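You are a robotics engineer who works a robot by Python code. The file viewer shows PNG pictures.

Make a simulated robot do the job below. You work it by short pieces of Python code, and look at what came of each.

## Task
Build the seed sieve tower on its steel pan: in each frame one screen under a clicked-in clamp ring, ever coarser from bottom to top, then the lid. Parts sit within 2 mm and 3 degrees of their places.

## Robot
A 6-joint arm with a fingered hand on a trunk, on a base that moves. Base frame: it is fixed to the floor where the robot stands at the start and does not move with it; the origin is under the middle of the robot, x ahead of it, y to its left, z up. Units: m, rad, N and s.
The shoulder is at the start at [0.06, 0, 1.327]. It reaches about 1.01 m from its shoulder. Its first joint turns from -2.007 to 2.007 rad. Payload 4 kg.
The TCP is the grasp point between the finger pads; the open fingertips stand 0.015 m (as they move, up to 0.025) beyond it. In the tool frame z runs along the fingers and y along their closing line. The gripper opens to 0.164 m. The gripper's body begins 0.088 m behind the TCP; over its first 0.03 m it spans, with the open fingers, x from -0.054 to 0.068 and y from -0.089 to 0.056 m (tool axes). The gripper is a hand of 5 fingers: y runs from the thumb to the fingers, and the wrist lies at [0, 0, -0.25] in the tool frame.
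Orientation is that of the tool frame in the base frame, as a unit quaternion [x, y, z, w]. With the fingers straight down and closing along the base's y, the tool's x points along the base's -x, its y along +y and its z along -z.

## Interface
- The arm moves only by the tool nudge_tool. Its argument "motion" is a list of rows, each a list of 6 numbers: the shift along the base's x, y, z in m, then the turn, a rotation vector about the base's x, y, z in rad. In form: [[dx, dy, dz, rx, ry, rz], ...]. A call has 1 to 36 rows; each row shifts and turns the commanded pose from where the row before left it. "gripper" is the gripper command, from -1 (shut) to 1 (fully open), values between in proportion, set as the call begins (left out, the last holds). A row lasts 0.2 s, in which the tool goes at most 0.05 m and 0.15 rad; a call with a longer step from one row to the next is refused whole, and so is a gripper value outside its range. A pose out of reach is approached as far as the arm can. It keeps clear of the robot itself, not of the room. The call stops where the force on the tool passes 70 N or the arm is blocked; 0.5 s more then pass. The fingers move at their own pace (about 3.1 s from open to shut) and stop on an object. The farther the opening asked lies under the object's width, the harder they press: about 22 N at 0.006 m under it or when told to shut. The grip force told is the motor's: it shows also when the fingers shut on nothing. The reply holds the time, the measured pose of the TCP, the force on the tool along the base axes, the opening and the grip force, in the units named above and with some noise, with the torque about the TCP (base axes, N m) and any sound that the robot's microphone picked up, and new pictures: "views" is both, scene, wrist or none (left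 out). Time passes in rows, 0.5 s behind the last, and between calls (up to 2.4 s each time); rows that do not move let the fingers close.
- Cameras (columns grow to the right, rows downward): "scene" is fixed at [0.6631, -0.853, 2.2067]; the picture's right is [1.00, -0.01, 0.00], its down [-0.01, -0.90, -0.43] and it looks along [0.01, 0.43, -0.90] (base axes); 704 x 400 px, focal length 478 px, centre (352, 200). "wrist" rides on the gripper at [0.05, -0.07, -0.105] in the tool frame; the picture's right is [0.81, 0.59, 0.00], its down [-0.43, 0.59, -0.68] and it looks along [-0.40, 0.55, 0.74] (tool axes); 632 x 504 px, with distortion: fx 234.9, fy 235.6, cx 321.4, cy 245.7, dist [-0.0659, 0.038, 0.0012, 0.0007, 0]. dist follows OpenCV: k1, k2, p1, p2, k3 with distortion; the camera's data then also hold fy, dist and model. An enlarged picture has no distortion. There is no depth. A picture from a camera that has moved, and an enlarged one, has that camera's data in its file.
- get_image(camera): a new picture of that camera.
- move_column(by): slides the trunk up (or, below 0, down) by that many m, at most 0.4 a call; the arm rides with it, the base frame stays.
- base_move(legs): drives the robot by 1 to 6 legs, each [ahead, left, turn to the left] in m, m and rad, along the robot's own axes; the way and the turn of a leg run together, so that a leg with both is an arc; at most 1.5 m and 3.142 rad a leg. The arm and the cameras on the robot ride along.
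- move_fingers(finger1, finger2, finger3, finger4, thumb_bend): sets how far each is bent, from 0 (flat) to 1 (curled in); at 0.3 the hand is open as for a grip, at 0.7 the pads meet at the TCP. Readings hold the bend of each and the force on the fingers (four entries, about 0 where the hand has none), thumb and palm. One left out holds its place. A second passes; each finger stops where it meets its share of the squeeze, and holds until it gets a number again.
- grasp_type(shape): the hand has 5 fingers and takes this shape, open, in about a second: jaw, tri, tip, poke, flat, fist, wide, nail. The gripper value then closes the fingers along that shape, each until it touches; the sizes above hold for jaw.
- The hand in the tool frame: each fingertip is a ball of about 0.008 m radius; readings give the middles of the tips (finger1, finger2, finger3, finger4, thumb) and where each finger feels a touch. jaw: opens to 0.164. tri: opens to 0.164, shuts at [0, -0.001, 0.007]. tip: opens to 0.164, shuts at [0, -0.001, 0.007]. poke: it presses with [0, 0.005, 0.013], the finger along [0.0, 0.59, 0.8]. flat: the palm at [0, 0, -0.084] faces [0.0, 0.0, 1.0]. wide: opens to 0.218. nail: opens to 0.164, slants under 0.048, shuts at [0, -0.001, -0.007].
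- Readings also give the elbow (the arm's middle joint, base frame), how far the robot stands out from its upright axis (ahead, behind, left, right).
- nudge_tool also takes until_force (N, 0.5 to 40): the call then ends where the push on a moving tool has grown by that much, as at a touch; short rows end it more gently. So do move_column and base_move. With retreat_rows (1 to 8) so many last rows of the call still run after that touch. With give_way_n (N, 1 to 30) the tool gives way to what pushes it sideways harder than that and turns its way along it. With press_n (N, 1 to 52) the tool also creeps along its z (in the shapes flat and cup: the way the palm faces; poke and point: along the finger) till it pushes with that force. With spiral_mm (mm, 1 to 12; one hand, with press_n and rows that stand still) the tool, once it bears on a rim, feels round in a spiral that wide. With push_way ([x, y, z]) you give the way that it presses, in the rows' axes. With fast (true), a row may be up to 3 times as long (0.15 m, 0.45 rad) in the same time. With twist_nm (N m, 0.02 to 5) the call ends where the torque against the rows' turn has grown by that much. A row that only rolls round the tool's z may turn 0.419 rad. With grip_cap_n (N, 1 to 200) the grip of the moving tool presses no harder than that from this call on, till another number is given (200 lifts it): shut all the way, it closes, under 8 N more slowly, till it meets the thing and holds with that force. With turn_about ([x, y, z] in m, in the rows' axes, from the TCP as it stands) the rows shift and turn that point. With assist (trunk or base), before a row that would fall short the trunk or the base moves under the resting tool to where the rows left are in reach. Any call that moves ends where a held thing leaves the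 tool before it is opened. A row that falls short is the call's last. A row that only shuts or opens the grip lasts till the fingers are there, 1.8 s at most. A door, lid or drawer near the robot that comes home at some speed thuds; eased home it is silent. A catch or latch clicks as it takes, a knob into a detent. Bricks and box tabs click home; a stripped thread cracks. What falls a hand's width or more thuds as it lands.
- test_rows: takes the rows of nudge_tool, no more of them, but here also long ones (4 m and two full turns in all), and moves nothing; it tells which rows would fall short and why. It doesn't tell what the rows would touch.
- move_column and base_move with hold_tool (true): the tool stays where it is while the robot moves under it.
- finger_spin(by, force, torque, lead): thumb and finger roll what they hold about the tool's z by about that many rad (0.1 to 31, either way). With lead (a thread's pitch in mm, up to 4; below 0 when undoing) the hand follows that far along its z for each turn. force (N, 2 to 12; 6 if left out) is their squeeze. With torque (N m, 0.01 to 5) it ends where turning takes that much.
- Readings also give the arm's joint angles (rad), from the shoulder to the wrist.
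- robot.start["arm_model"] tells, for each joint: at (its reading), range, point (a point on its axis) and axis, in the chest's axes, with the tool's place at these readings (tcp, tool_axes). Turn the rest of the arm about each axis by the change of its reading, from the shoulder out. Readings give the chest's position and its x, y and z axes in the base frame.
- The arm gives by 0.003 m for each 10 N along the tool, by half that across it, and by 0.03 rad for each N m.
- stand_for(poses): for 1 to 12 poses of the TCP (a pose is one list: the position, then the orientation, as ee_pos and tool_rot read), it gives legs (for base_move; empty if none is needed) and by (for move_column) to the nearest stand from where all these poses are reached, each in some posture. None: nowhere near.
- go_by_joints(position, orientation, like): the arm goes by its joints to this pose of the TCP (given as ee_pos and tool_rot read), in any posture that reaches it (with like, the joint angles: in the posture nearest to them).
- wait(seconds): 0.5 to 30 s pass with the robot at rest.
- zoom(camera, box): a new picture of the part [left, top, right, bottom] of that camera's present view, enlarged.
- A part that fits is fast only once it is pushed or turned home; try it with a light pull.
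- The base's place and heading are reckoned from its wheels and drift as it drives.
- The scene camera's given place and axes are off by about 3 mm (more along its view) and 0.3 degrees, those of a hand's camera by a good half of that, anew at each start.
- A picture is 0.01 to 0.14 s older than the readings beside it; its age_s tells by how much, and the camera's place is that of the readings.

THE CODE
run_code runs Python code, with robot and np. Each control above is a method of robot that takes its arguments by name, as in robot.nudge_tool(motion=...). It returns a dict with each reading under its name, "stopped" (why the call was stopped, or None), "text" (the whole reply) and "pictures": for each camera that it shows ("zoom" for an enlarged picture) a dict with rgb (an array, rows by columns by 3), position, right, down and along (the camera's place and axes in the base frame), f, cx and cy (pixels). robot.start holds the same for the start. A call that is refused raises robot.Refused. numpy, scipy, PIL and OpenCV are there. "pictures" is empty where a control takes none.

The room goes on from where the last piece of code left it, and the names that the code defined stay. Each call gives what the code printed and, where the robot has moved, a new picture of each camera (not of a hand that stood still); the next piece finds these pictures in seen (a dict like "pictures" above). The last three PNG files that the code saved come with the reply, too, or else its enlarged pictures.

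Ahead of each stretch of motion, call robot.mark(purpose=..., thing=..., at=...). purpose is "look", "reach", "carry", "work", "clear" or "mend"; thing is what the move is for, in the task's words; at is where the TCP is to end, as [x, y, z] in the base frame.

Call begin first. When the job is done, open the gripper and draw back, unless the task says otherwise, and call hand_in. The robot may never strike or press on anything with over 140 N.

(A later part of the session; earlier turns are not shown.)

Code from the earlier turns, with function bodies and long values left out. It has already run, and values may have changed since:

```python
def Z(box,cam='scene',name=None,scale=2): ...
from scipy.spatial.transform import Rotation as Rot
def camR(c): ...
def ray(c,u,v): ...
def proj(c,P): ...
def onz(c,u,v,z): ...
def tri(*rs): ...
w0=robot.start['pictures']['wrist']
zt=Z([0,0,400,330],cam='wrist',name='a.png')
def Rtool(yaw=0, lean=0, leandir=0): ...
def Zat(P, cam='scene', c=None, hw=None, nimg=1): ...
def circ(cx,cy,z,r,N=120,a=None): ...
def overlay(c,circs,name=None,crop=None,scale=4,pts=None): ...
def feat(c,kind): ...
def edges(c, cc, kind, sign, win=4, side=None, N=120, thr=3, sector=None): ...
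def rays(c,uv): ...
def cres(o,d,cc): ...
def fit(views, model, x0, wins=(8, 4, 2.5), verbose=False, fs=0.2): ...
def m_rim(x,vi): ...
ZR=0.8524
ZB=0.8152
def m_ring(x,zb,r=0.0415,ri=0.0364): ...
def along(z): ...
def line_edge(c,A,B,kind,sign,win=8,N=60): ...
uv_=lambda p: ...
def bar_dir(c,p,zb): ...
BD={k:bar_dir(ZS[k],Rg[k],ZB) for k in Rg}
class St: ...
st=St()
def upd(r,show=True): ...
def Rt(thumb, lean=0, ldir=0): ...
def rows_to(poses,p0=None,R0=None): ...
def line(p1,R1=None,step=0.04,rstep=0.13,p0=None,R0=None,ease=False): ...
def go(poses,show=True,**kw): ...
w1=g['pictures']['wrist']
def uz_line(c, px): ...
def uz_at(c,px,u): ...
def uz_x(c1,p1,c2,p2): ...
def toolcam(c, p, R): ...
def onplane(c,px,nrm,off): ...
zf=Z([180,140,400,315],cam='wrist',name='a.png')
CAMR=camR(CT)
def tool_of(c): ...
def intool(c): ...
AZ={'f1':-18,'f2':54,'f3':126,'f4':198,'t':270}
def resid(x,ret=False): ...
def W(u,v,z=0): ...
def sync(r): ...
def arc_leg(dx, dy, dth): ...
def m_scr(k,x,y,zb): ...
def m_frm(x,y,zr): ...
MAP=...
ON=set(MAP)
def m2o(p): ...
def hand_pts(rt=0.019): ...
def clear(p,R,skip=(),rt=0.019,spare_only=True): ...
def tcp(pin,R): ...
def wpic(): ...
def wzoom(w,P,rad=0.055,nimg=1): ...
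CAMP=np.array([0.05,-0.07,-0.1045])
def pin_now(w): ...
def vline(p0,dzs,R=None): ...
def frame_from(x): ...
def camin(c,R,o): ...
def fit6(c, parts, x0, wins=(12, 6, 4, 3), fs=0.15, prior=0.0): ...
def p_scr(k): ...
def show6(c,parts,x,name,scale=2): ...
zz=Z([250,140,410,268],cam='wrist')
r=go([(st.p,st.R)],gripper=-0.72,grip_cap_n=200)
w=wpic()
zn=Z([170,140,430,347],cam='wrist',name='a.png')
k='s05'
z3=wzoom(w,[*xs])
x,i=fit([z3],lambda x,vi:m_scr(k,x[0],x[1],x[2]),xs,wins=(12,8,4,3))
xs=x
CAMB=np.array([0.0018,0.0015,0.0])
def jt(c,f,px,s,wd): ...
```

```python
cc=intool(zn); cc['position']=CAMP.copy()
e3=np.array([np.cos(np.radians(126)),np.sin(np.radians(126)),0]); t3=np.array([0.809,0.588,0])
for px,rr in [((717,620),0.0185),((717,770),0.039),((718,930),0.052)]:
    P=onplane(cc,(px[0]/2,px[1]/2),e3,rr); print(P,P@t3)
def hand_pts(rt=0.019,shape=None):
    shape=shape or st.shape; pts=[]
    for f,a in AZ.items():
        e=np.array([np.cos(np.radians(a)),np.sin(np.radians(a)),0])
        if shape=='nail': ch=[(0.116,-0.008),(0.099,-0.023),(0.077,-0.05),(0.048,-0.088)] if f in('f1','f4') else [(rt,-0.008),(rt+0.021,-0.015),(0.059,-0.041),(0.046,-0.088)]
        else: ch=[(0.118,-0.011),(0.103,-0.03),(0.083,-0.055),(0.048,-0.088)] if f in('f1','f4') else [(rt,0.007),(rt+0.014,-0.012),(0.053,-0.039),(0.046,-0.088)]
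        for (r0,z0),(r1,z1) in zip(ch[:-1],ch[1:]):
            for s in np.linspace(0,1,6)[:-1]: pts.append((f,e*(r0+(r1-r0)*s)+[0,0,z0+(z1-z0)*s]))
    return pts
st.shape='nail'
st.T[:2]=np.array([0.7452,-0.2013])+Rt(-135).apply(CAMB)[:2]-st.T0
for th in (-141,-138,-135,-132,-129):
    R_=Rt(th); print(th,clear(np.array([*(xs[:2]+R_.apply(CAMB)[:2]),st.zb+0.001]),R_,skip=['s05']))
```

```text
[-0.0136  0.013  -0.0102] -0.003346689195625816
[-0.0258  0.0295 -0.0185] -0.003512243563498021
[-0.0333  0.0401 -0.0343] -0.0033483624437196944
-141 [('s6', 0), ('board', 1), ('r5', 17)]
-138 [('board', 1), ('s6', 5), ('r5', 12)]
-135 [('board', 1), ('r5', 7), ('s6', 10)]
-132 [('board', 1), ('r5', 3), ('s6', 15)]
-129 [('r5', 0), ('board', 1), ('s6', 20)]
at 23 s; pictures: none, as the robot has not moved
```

```python
CAMB=np.array([0.00275,0.002,0.0])
def fixcam(c):
    # shift the told camera place by the calibrated mount error
    if c.get('fixed'): return c
    R=Rot.from_matrix(camR(c).T@CAMR); d=dict(c); d['position']=np.array(c['position'])+R.apply(CAMB); d['fixed']=True; return d
def tool_of(c):
    R=Rot.from_matrix(camR(c).T@CAMR); return np.array(c['position'])-R.apply(CAMP+(CAMB if c.get('fixed') else 0)),R
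def wpic(): return fixcam(robot.get_image(camera='wrist')['pictures']['wrist'])
def wbox(box): return fixcam(robot.zoom(camera='wrist',box=box)['pictures']['zoom'])
def wzoom(w,P,rad=0.055):
    q=proj(w,np.r_[circ(P[0],P[1],P[2],rad,N=24)]); x0,y0=q.min(0); x1,y1=q.max(0)
    return wbox([int(max(0,x0)),int(max(0,y0)),int(min(632,x1+1)),int(min(504,y1+1))])
st.T[:2]=np.array([0.7452,-0.2013])+Rt(-135).apply(CAMB)[:2]-st.T0
z3=fixcam(z3); x,i=fit([z3],lambda x,vi:m_scr('s05',x[0],x[1],x[2]),xs+Rt(-135).apply(CAMB),wins=(8,4,3)); print(x,i); xs=x
p,R=tool_of(z3); d=np.r_[xs[:2],st.zb+0.001]-p; print(d)
robot.mark(purpose='reach',thing='0.5 mm screen',at=list(st.p+d))
p1_=st.p+d+[0,0,0.006]
r=go(line(p1_,step=0.008)+vline(p1_,[-0.001]*10),until_force=3); print(r['fingertips'])
zz=wbox([250,150,410,278]); overlay(zz,[],'a.png',scale=2); print(tool_of(zz)[0])
```

```text
[ 0.7428 -0.1974  0.8115] {'n': 88, 'inl': 88, 'med': 0.035}
[-0.003   0.0038 -0.0685]
t 28.3 stop stopped in row 18: the force on the tool changed by as much as was asked; the commanded pose now lies on the row's line, as far along as the tool got ee [0.7425, -0.1975, 0.8106] err mm [0.3 0.6 2.1] rot err deg [-0.11  0.04 -0.03] F [0.4, -0.5, 0.6] T [0.03, -0.01, -0.01] w 0.0232 gf 0.0 ff [0.0, 0.0, 0.1, 0.1, 0.1, 0.0]
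    joints allow a turn about the tool's z of: [4.014, -1.745] | stopped in row 18: the force on the tool changed by as much as was asked; the commanded pose now lies on the row's line, as far along as the tool got
[[0.1107, -0.0362, -0.01], [0.011, 0.0146, -0.0083], [-0.012, 0.0148, -0.0083], [-0.1102, -0.0365, -0.0083], [-0.0006, -0.0188, -0.008]]
[ 0.7415 -0.197   0.8113]
at 28 s; pictures: scene, wrist, a.png
```

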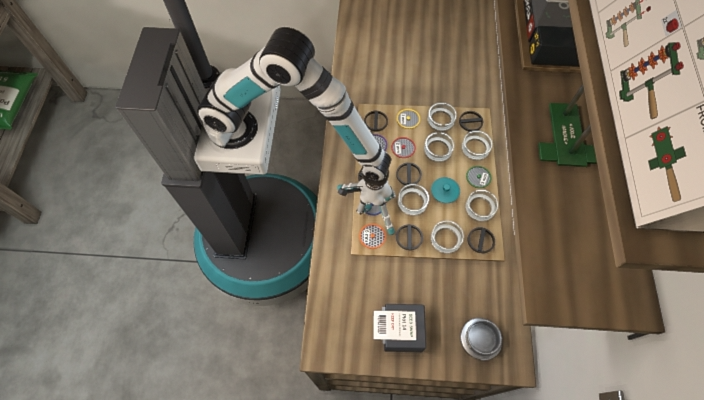

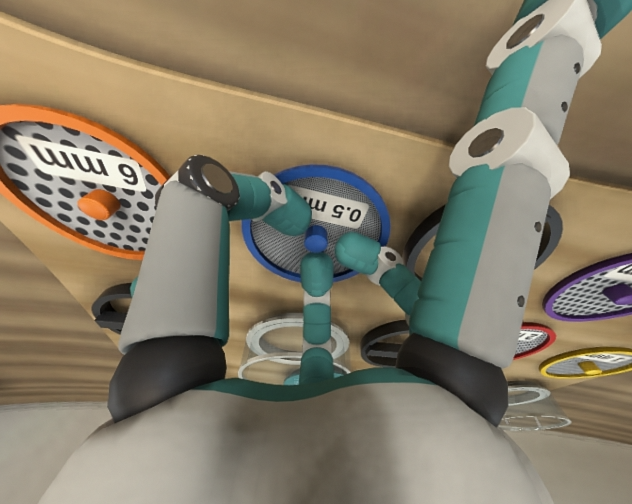

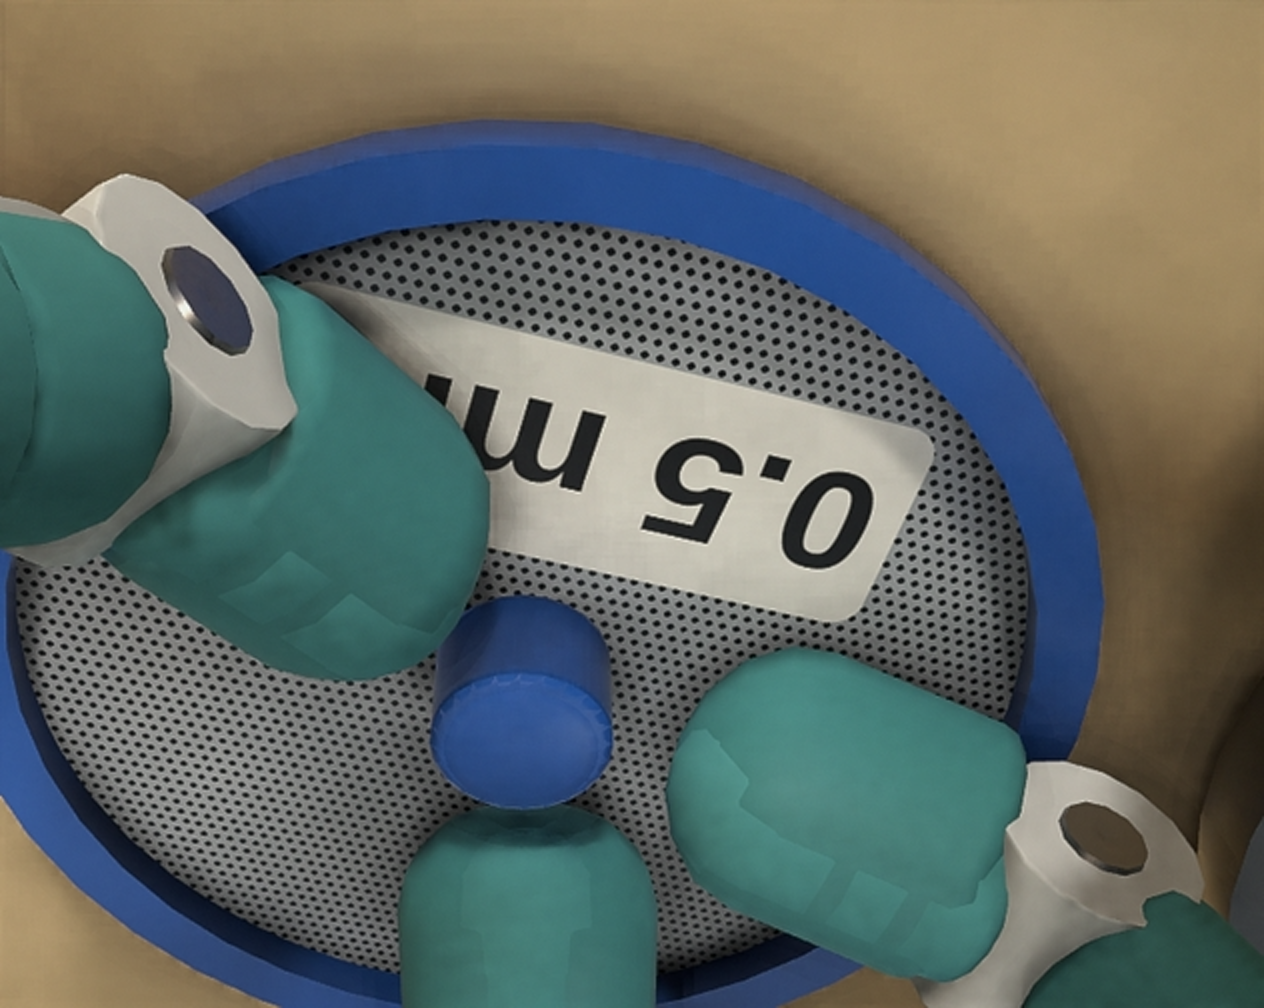

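```python
ERR=np.array([0.0003,0.0006,0.0008]); st.p=np.array(r['ee_pos'])-ERR
x,i=fit([zz],lambda x,vi:m_scr('s05',x[0],x[1],x[2]),xs,wins=(12,8,4,3)); p,R=tool_of(zz); print(x,i,R.inv().apply(x-p))
r=go([(st.p,st.R)]*2,gripper=-1,grip_cap_n=5,press_n=3); print(r['text'])
zz=wbox([250,150,410,278]); overlay(zz,[],'a.png',scale=2)
x,i=fit([zz],lambda x,vi:m_scr('s05',x[0],x[1],x[2]),xs,wins=(12,8,4,3)); p,R=tool_of(zz); print(x,i,R.inv().apply(x-p))
```

```text
[ 0.7419 -0.1971  0.8113] {'n': 58, 'inl': 58, 'med': 0.031} [-0.0003  0.0001 -0.    ]
t 29.9 stop None ee [0.743, -0.1978, 0.811] err mm [0.8 0.3 1.2] rot err deg [-0.41 -0.08 -0.03] F [1.0, -0.6, 3.0] T [-0.28, -0.15, -0.04] w 0.008 gf 5.0 ff [0.1, 3.3, 2.8, 2.9, 5.1, 0.0]
    mean force: [0.01, -0.53, 2.01] | touch: [-, [0.0035, 0.0063, -0.0072], [-0.0046, 0.0059, -0.0073], [-0.1045, -0.0333, 0.0024], [-0.0008, -0.0052, -0.0073]] | joints allow a turn about the tool's z of: [4.014, -1.745]
t: 29.9
ee_pos: [0.743, -0.1978, 0.811]
tool_rot: [0.383, 0.924, -0.003, 0.002]
force: [1.0, -0.6, 3.0]
mean force: [0.01, -0.53, 2.01]
ft_torque: [-0.28, -0.15, -0.04]
grip_width: 0.008
grip_force: 5.0
shape: nail
bend: [0.15, 0.73, 0.73, 0.13, 0.62]
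finger forces: [0.1, 3.3, 2.8, 2.9, 5.1, 0.0]
fingertips: [[0.1022, -0.0326, -0.0014], [0.0062, 0.0102, -0.0073], [-0.0082, 0.0103, -0.0069], [-0.1045, -0.034, -0.0029], [-0.0004, -0.0121, -0.0068]]
touch: [-, [0.0035, 0.0063, -0.0072], [-0.0046, 0.0059, -0.0073], [-0.1045, -0.0333, 0.0024], [-0.0008, -0.0052, -0.0073]]
joint angles: [0.269, 0.569, 0.0, 2.094, -0.012, 0.471, -1.129]
elbow: [0.5317, -0.1225, 1.4013]
joints allow a turn about the tool's z of: [4.014, -1.745]
trunk travel left (down, up): [-0.655, 0.335]
robot x, y, heading: [0.2648, -0.0366, -0.091]
stands out: [0.56, 0.335, 0.308, 0.308]
chest position: [0.2668, -0.0357, 1.1257]
chest axes: [[0.9961, -0.0884, -0.0013], [0.0884, 0.9961, -0.0004], [0.0013, 0.0002, 1.0]]
[ 0.7422 -0.198   0.8113] {'n': 55, 'inl': 54, 'med': 0.033} [-0.0003  0.0007  0.0003]
at 30 s; pictures: scene, wrist, a.png
```

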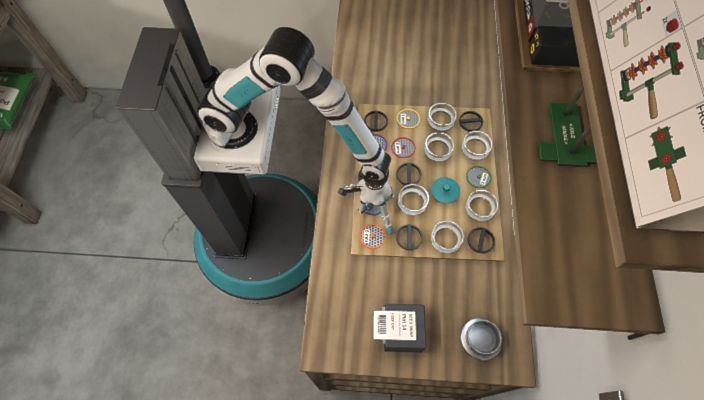

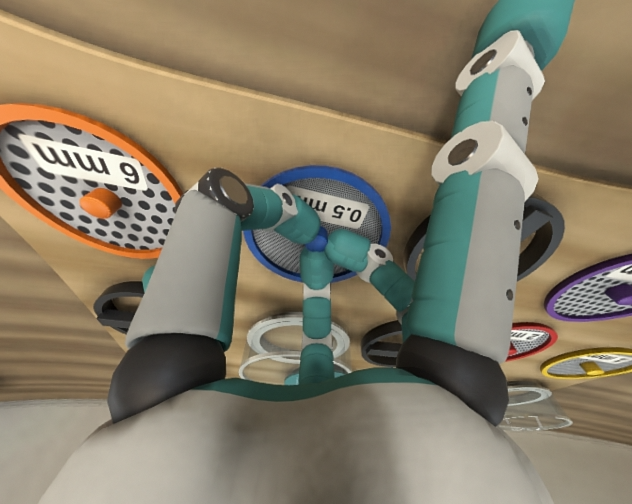

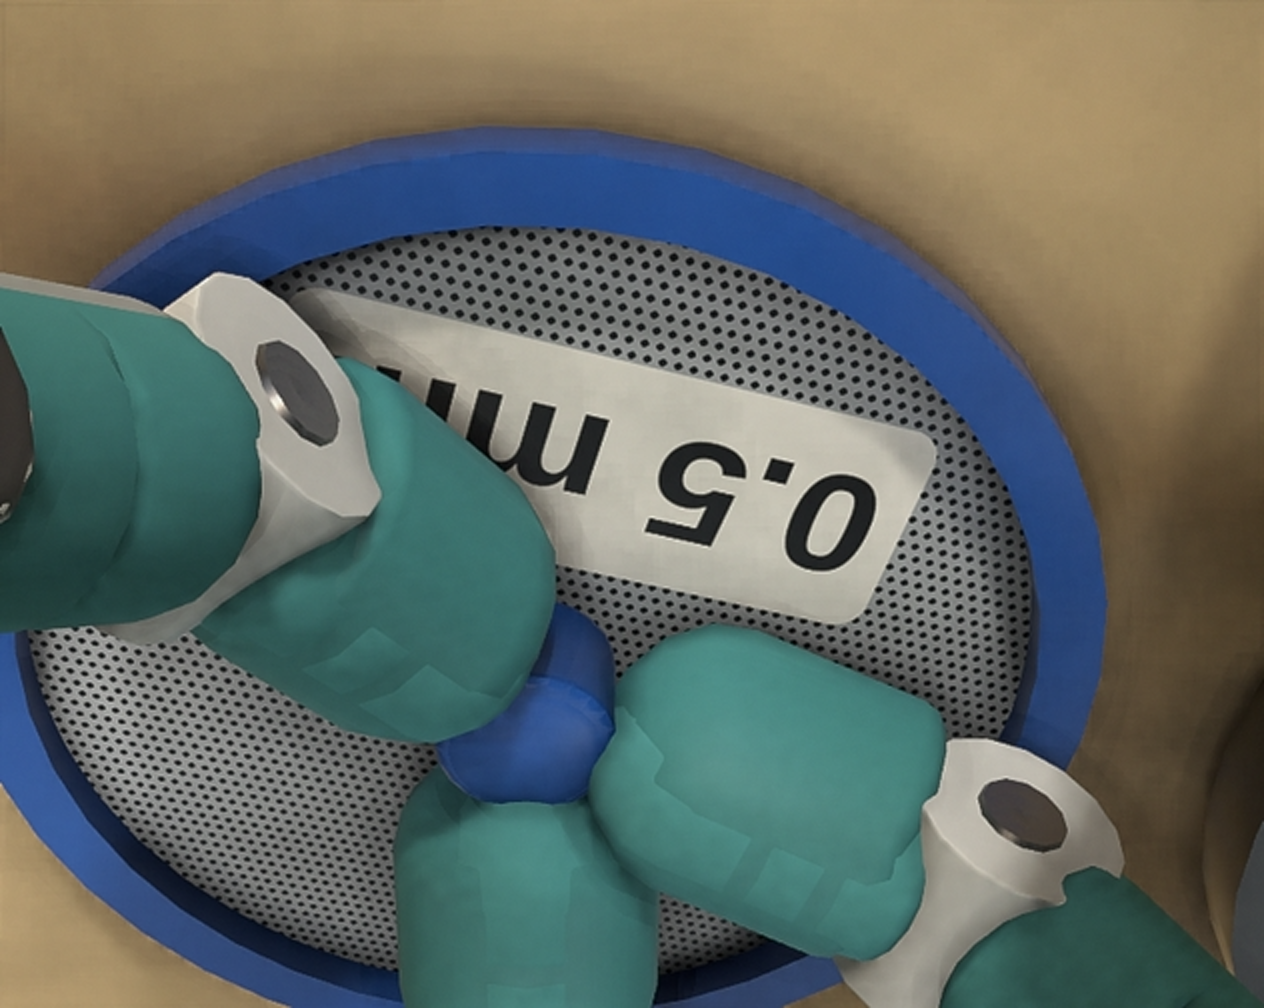

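```python
st.p=np.array(r['ee_pos'])-ERR
robot.mark(purpose='carry',thing='0.5 mm screen',at=[*m2o(MAP['f1']),0.836])
r=go(vline(st.p,[0.008]*6)); print(r['fingertips'],r.get('touch'))
zz=wbox([235,150,410,290]); p,R=tool_of(zz)
x,i=fit6(zz,p_scr('s05'),[*(p+R.apply([0,0.0005,0.0005])),0,0]); print(R.inv().apply(x[:3]-p),np.degrees(x[3:]),i)
show6(zz,p_scr('s05'),x,'a.png');
```

```text
t 31.6 stop None ee [0.7415, -0.1983, 0.8577] err mm [-1.2  0.1 -0.5] rot err deg [-0.11  0.04  0.08] F [-0.4, 0.0, -0.2] T [0.0, -0.06, 0.0] w 0.0079 gf 5.4 ff [0.1, 3.2, 3.0, 0.0, 4.8, 0.0]
    touch: [-, [0.0048, 0.0064, -0.0071], [-0.003, 0.0062, -0.007], -, [-0.0014, -0.0058, -0.0064]] | joints allow a turn about the tool's z of: [4.014, -1.745]
[[0.0987, -0.0335, 0.0005], [0.0062, 0.0102, -0.0073], [-0.0082, 0.0103, -0.0069], [-0.0988, -0.0328, 0.0013], [-0.0004, -0.0121, -0.0068]] [None, [0.0048, 0.0064, -0.0071], [-0.003, 0.0062, -0.007], None, [-0.0014, -0.0058, -0.0064]]
[-0.0004  0.001   0.0005] [ 0.0438 -0.1745] {'n': 219, 'inl': 214, 'med': 0.064}
at 32 s; pictures: scene, wrist, a.png
```

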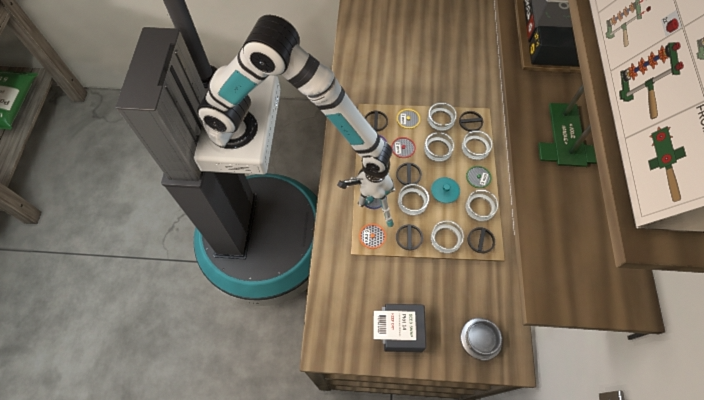

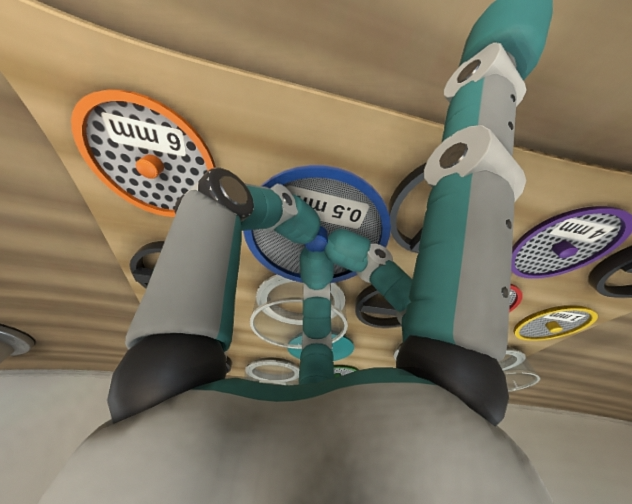

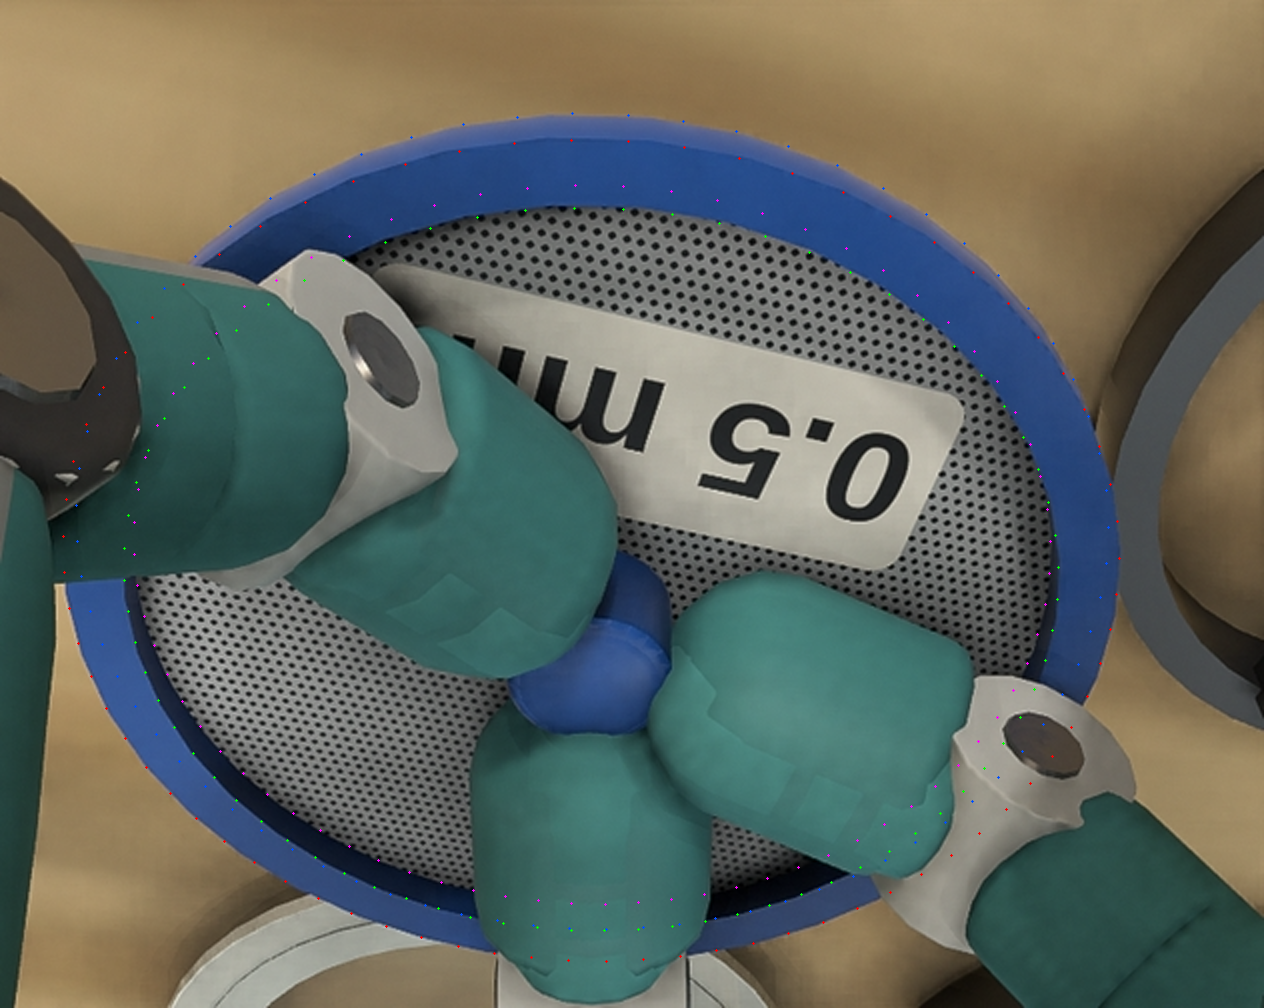

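```python
print('DIP',jt({**zz,'fixed':False},'t',(381,359),2,0.008),jt(zz,'f2',(1043,745),2,0.008))
held=R.inv().apply(x[:3]-p)
from scipy.interpolate import make_interp_spline
def curve(pts,R1,step=0.035,rstep=0.13,rad=0.03,rs=(0.0,1.0)):
    # polyline from the commanded pose with rounded corners; rotation spread over part of the way
    P=[st.p]+[np.array(a,float) for a in pts]; D=[P[0]]
    for i in range(1,len(P)-1):
        a,b,c=P[i-1],P[i],P[i+1]; la,lc=np.linalg.norm(b-a),np.linalg.norm(c-b)
        q0=b+(a-b)/la*min(rad,la*(0.5 if i>1 else 0.9)); q1=b+(c-b)/lc*min(rad*1.5,lc*(0.5 if i<len(P)-2 else 0.9))
        D+=list(np.linspace(D[-1],q0,20)[1:])+[(1-t)**2*q0+2*t*(1-t)*b+t*t*q1 for t in np.linspace(0,1,15)[1:]]
    D+=list(np.linspace(D[-1],P[-1],20)[1:]); D=np.array(D)
    s=np.r_[0,np.cumsum(np.linalg.norm(np.diff(D,axis=0),axis=1))]; L=s[-1]
    rv=(R1*st.R.inv()).as_rotvec() if isinstance(R1,Rot) else None
    ang=np.linalg.norm(rv)
    for n in range(2,37):
        t=np.arange(0,n+1)/n; e=0.45*t+0.55*(3*t*t-2*t**3)
        Q=np.stack([np.interp(e*L,s,D[:,j]) for j in range(3)],1); f=np.clip((0.5*e+0.5*t-rs[0])/(rs[1]-rs[0]),0,1)
        if np.linalg.norm(np.diff(Q,axis=0),axis=1).max()<=step and np.diff(f).max()*ang<=rstep: break
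    return [(q,Rot.from_rotvec(rv*ff)*st.R) for q,ff in zip(Q[1:],f[1:])]
st.zr=st.zb+0.0372
R_=Rt(145); c_=m2o(MAP['f1']); ON.discard('s05')
hov=np.r_[c_,st.zr+0.012]-R_.apply(held)
poses=curve([st.p+[0.02,0.025,0.022],hov+[-0.02,-0.025,0.02],hov],R_,step=0.04)
print(len(poses),min(clear(p_-[0,0,0.009],Rr)[0][1] for p_,Rr in poses),clear(hov-[0,0,0.035],R_))
r=go(poses); print(r['fingertips'],r['joint angles'])
w=wpic(); zz=wbox([225,130,420,290]); p,R=tool_of(zz); overlay(zz,[(*c_,st.zr,0.0471),(*c_,st.zr-0.0285,0.0471)],'a.png',scale=2);
```

```text
DIP [ 0.0322 -0.0138] [ 0.0338 -0.0141]
14 22 [('board', 14), ('s2', 19), ('f2', 30)]
t 34.8 stop None ee [0.9929, 0.1238, 0.861] err mm [-1.4  2.5 -0.4] rot err deg [-0.21  0.15 -0.08] F [0.2, 0.2, -1.0] T [0.03, -0.03, -0.02] w 0.008 gf 4.7 ff [0.0, 3.6, 2.9, 0.0, 4.6, 0.1]
    touch: [-, [0.0037, 0.006, -0.0072], [-0.003, 0.0062, -0.0073], -, [0.0, -0.0065, -0.0064]] | joints allow a turn about the tool's z of: [2.094, -3.84]
[[0.0967, -0.0309, 0.0013], [0.0062, 0.0102, -0.0073], [-0.0068, 0.0114, -0.0077], [-0.1013, -0.0325, -0.0007], [-0.0004, -0.0121, -0.0068]] [-0.33, 1.002, 0.0, 1.1, -0.003, 1.04, 0.853]
at 35 s; pictures: scene, wrist, a.png
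```

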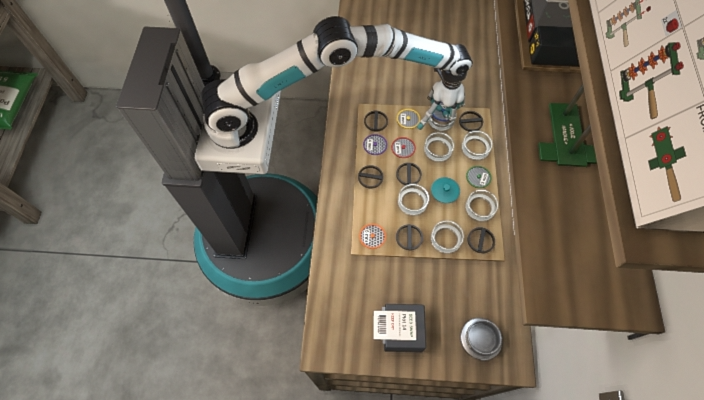

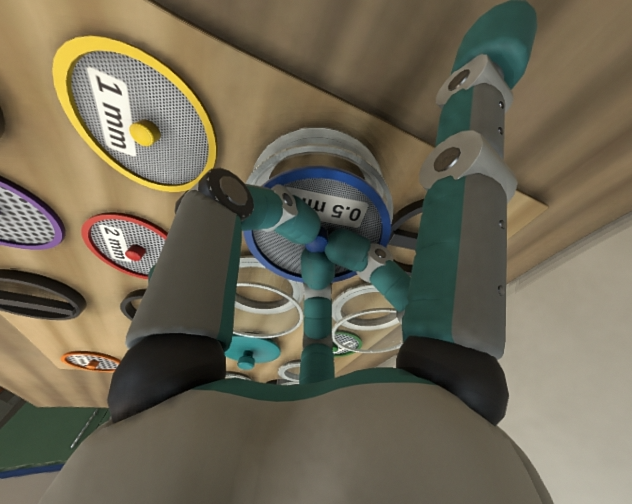

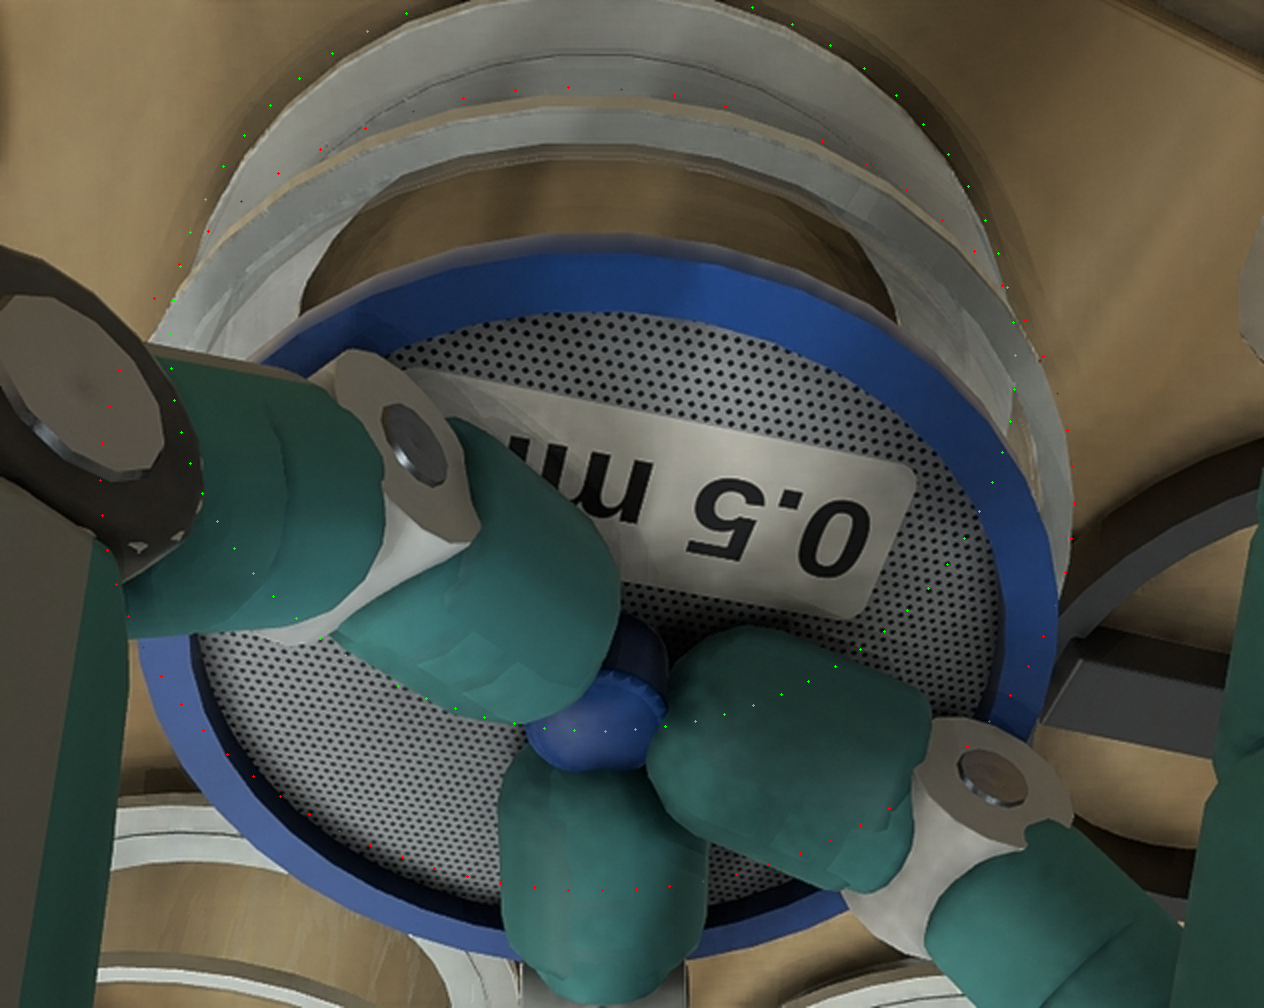

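```python
def locate_scr(w,k):
    z=wzoom(w,[*m2o(MAP[k]),st.zb]); x,i=fit([z],lambda x,vi:m_scr(k,x[0],x[1],x[2]),[*m2o(MAP[k]),st.zb],wins=(20,10,5,3)); return x,i
for k in ['s1','s2']:
    x,i=locate_scr(w,k); print(k,x,i,(x[:2]-m2o(MAP[k]))*1000)
    if k=='s1': xr=x
zz=wbox([225,115,420,290])
def m_frame_near(x,y,zb): return [((x,y,zb+0.0083,0.0472),'white',1,'near'),((x,y,zb+0.0372,0.0441),'white',-1,'near'),((x,y,zb+0.0372,0.0471),'grey',1,'near')]
c0=xr[:2]+m2o(MAP['f1'])-m2o(MAP['s1']); print(c0)
for j in range(3):
    x,i=fit([zz],lambda x,vi:[m_frame_near(x[0],x[1],xr[2])[j]],c0,wins=(6,4,3)); print(j,x,i)
xf,i=fit([zz],lambda x,vi:m_frame_near(*x),[*c0,xr[2]],wins=(6,4,3)); print(xf,i)
p,R=tool_of(zz)
xh,i=fit6(zz,p_scr('s05'),[*(p+R.apply(held)),0,0]); print(xh[:3],R.inv().apply(xh[:3]-p),np.degrees(xh[3:]),i)
overlay(zz,[m[0] for m in m_frame_near(*xf)]+[(xf[0],xf[1],xf[2]+0.0086,0.0357)],'a.png',scale=2);
```

```text
s1 [0.8826 0.1271 0.8112] {'n': 109, 'inl': 108, 'med': 0.028} [ 1.2517 -0.8944]
s2 [0.8571 0.01   0.8115] {'n': 74, 'inl': 74, 'med': 0.023} [ 1.4409 -0.5437]
[0.9961 0.1195]
0 [0.9959 0.1194] {'n': 34, 'inl': 32, 'med': 0.2}
1 [0.9963 0.1192] {'n': 28, 'inl': 27, 'med': 0.135}
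2 [0.9957 0.1189] {'n': 32, 'inl': 32, 'med': 0.071}
[0.9959 0.119  0.8108] {'n': 93, 'inl': 72, 'med': 0.126}
[0.9961 0.1203 0.8605] [-0.0003  0.0011  0.0004] [-0.1187  0.5537] {'n': 172, 'inl': 160, 'med': 0.077}
at 35 s; pictures: a.png
```

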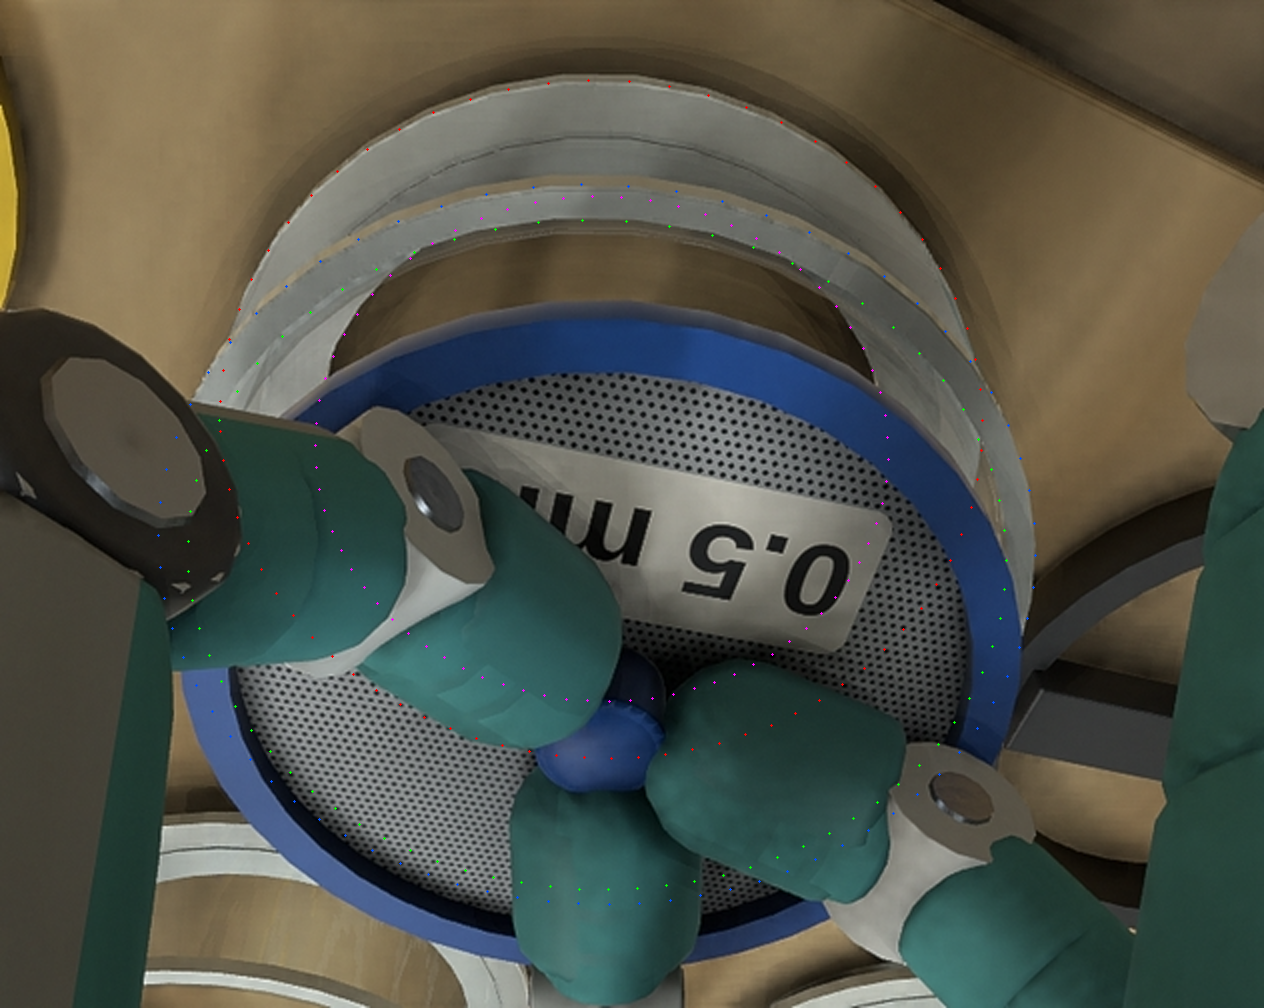

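```python
st.zb=0.8113; st.zr=st.zb+0.0372
st.T[:2]+=np.array([0.9959,0.1192])-m2o(MAP['f1'])
d=np.r_[0.9959,0.1192,st.zr+0.003]-xh[:3]; print(d)
p1_=st.p+d
robot.mark(purpose='carry',thing='0.5 mm screen',at=list(p1_-[0,0,0.018]))
r=go(line(p1_,step=0.005)+vline(p1_,[-0.0015]*4+[-0.002]*6),until_force=2); print(r['fingertips'])
zz=wbox([225,130,420,300]); p,R=tool_of(zz); overlay(zz,[],'a.png',scale=2)
xh,i=fit6(zz,p_scr('s05'),[*(p+R.apply(held)),0,0]); print(xh[:3],R.inv().apply(xh[:3]-p),np.degrees(xh[3:]),i)
```

```text
[-0.0002 -0.0011 -0.009 ]
t 37.8 stop stopped in row 12: the force on the tool changed by as much as was asked; the commanded pose now lies on the row's line, as far along as the tool got ee [0.993, 0.1208, 0.8355] err mm [-1.1  0.6  1.1] rot err deg [-0.15  0.05  0.03] F [0.4, 0.4, 0.6] T [-0.02, -0.02, -0.01] w 0.0079 gf 5.3 ff [0.0, 4.8, 3.7, 0.0, 5.7, 0.1]
    touch: [-, [0.0034, 0.0061, -0.0079], [-0.0042, 0.0062, -0.0064], -, [-0.0009, -0.0066, -0.0079]] | joints allow a turn about the tool's z of: [2.094, -3.84] | stopped in row 12: the force on the tool changed by as much as was asked; the commanded pose now lies on the row's line, as far along as the tool got
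[[0.0967, -0.0309, 0.0013], [0.0068, 0.0106, -0.0068], [-0.0076, 0.0105, -0.0067], [-0.1013, -0.0325, -0.0007], [-0.0004, -0.0121, -0.0068]]
[0.9948 0.1222 0.8359] [-0.0005  0.0009  0.0003] [0.559  0.4129] {'n': 160, 'inl': 142, 'med': 0.041}
at 38 s; pictures: scene, wrist, a.png
```

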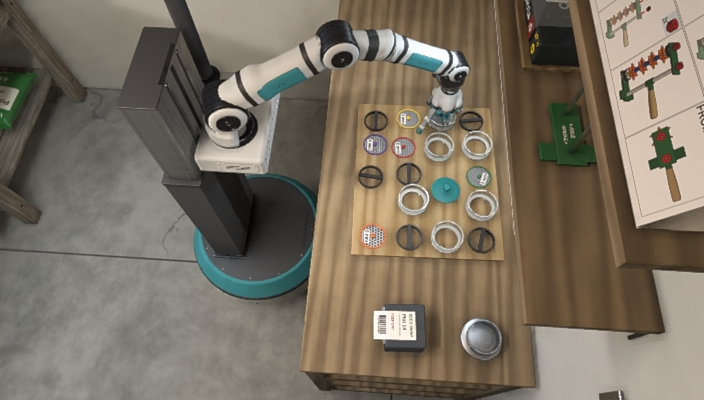

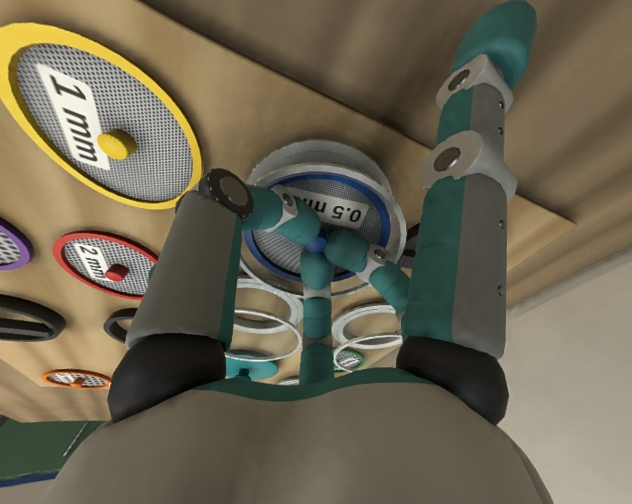

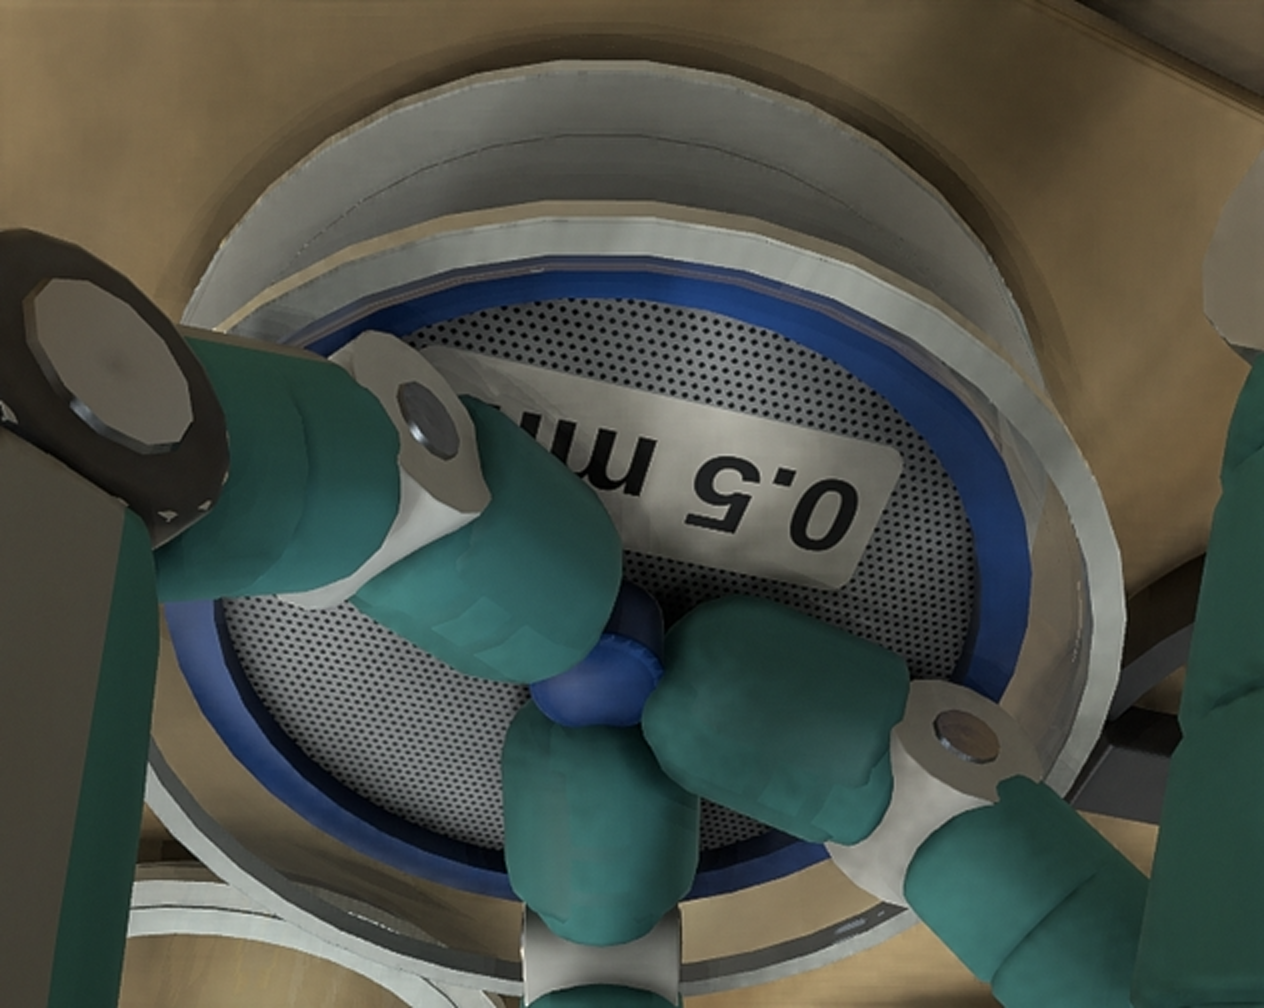

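```python
st.p=np.array(r['ee_pos'])-np.array([-0.0011,0.0006,0.0])
gv=lambda w_: -1+2*w_/0.164
robot.mark(purpose='clear',thing='0.5 mm screen',at=list(st.p+[0,0,0.045]))
r=go(vline(st.p,[0.004]))
r=go([(st.p,st.R)],gripper=gv(0.0135)); print(r['fingertips'])
zz=wbox([225,130,420,300]); overlay(zz,[],'a.png',scale=2);
```

```text
t 38.3 stop None ee [0.9937, 0.1193, 0.8394] err mm [-0.4 -0.9 -0.1] rot err deg [-0.15  0.05  0.03] F [-0.4, 0.3, -0.3] T [0.01, -0.03, 0.02] w 0.0079 gf 5.1 ff [0.0, 3.5, 3.4, 0.0, 5.0, 0.0]
    touch: [-, [0.0041, 0.0061, -0.0069], [-0.0037, 0.0064, -0.0076], -, [-0.0014, -0.006, -0.0068]] | joints allow a turn about the tool's z of: [2.094, -3.84]
t 39.6 stop None ee [0.9938, 0.1194, 0.8393] err mm [-0.3 -0.8 -0.2] rot err deg [-0.15  0.05  0.03] F [-0.2, 0.9, 0.9] T [0.01, -0.02, 0.0] w 0.0143 gf 0.0 ff [0.1, 0.1, 0.1, 0.0, 0.0, 0.1]
    mean force: [0.05, -0.03, 0.08] | joints allow a turn about the tool's z of: [2.094, -3.84]
[[0.1079, -0.0357, -0.0074], [0.0081, 0.0124, -0.0082], [-0.0095, 0.0124, -0.0083], [-0.1073, -0.0343, -0.0065], [0.0005, -0.0146, -0.0079]]
at 40 s; pictures: scene, wrist, a.png
```

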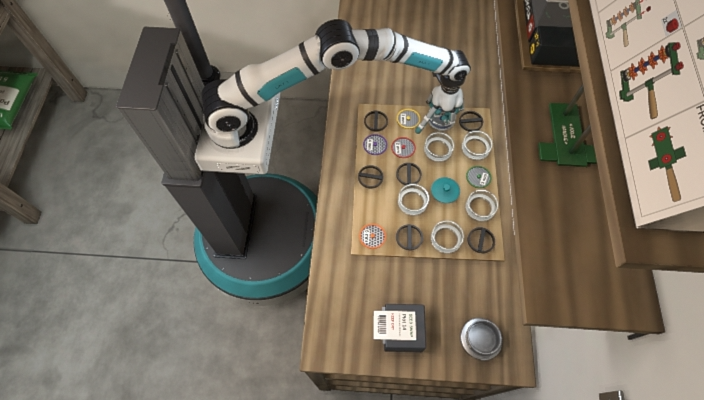

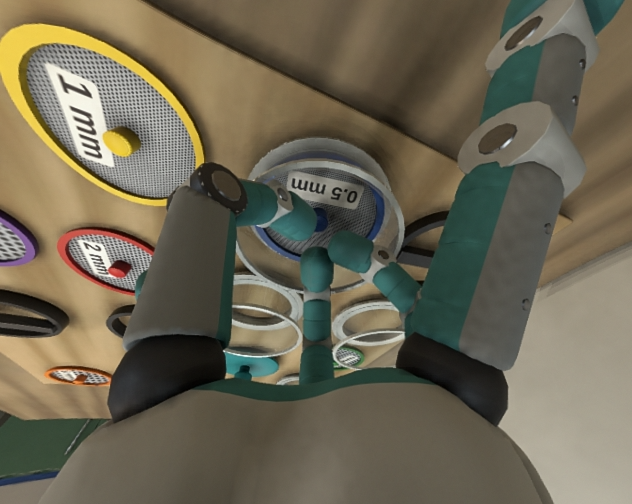

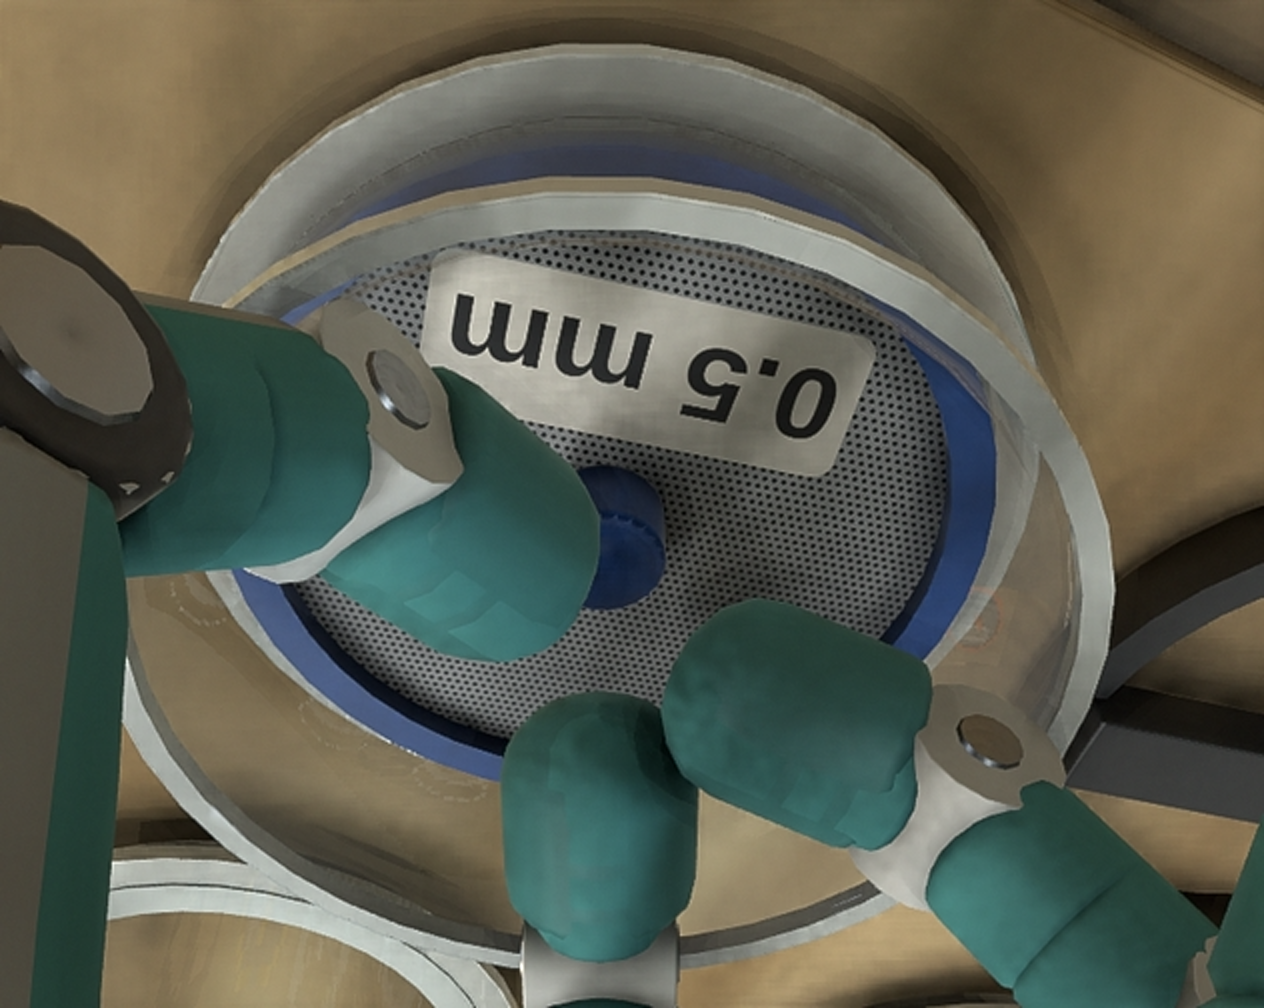

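```python
p,R=tool_of(zz)
xh,i=fit6(zz,p_scr('s05')[:2]+p_scr('s05')[3:],[0.9955,0.12,st.zb+0.0086,0,0]); print('screen',xh[:3]-[0,0,st.zb],np.degrees(xh[3:]),i)
xf,i=fit([zz],lambda x,vi:m_frame_near(*x)+[((x[0],x[1],x[2]+0.0372,0.0471),'white',1,'far')],[xh[0],xh[1],st.zb],wins=(8,4,3)); print(xf,i)
def scene_frame(k):
    c=Zat(np.r_[MAP[k],ZB+0.015]); x,i=fit([c],lambda y,vi:m_rim([y[0],y[1],ZR,0.0472,0.044],0),MAP[k],wins=(8,4,2)); return x,i
r=go(vline(st.p,[0.012,0.016,0.016]))
robot.mark(purpose='reach',thing='clamp ring',at=[*m2o(MAP['r1']),st.zb+0.017])
r=upd(robot.grasp_type(shape='tri')); st.shape='tri'
PINR=np.array([0,-0.0014,0.007])
bd=np.degrees(BD['r1']+st.T[2]); R_=Rt(bd+90,10,bd+180)
gp=np.r_[m2o(MAP['r1']),st.zb+0.0105]-R_.apply(PINR); print(clear(gp,R_,skip=['r1']))
hov=gp+[0,0,0.035]
poses=curve([hov+[0.03,0,0.015],hov],R_,step=0.03); print(len(poses))
r=go(poses,gripper=gv(0.027),grip_cap_n=200); print(r['fingertips'],r['joint angles'])
```

```text
screen [0.9959 0.1211 0.0123] [ 2.7913 -0.7284] {'n': 104, 'inl': 90, 'med': 0.07}
[0.9954 0.1217 0.8121] {'n': 123, 'inl': 111, 'med': 0.102}
t 40.7 stop None ee [0.9939, 0.1214, 0.8835] err mm [-0.2  1.2 -0. ] rot err deg [-0.15  0.05  0.03] F [0.4, 0.2, 0.1] T [-0.01, 0.01, 0.01] w 0.0142 gf 0.1 ff [0.0, 0.1, 0.0, 0.0, 0.1, 0.0]
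    joints allow a turn about the tool's z of: [2.094, -3.84]
t 41.6 stop None ee [0.994, 0.1213, 0.8836] err mm [-0.1  1.1  0.1] rot err deg [-0.15  0.05  0.03] F [0.3, 0.5, 0.0] T [0.0, -0.02, -0.04] w 0.1568 gf 0.0 ff [0.0, 0.1, 0.1, 0.1, 0.0, 0.0]
[('board', 0), ('s4', 35), ('r3', 79)]
10
t 44.1 stop None ee [0.7703, 0.1195, 0.8645] err mm [0.5 0.5 0.8] rot err deg [ 0.1   0.37 -0.11] F [0.5, -0.6, 0.1] T [0.02, -0.03, -0.03] w 0.0367 gf 2.7 ff [0.1, 0.0, 0.0, 0.0, 0.0, 0.0]
    joints allow a turn about the tool's z of: [2.269, -3.665]
[[0.1134, -0.0369, -0.0104], [0.0137, 0.0192, 0.0062], [-0.0137, 0.0189, 0.0066], [-0.1132, -0.0368, -0.0105], [-0.0002, -0.03, 0.0076]] [-0.511, 0.545, 0.0, 1.941, -0.208, 0.764, 0.731]
at 44 s; pictures: scene, wrist
```

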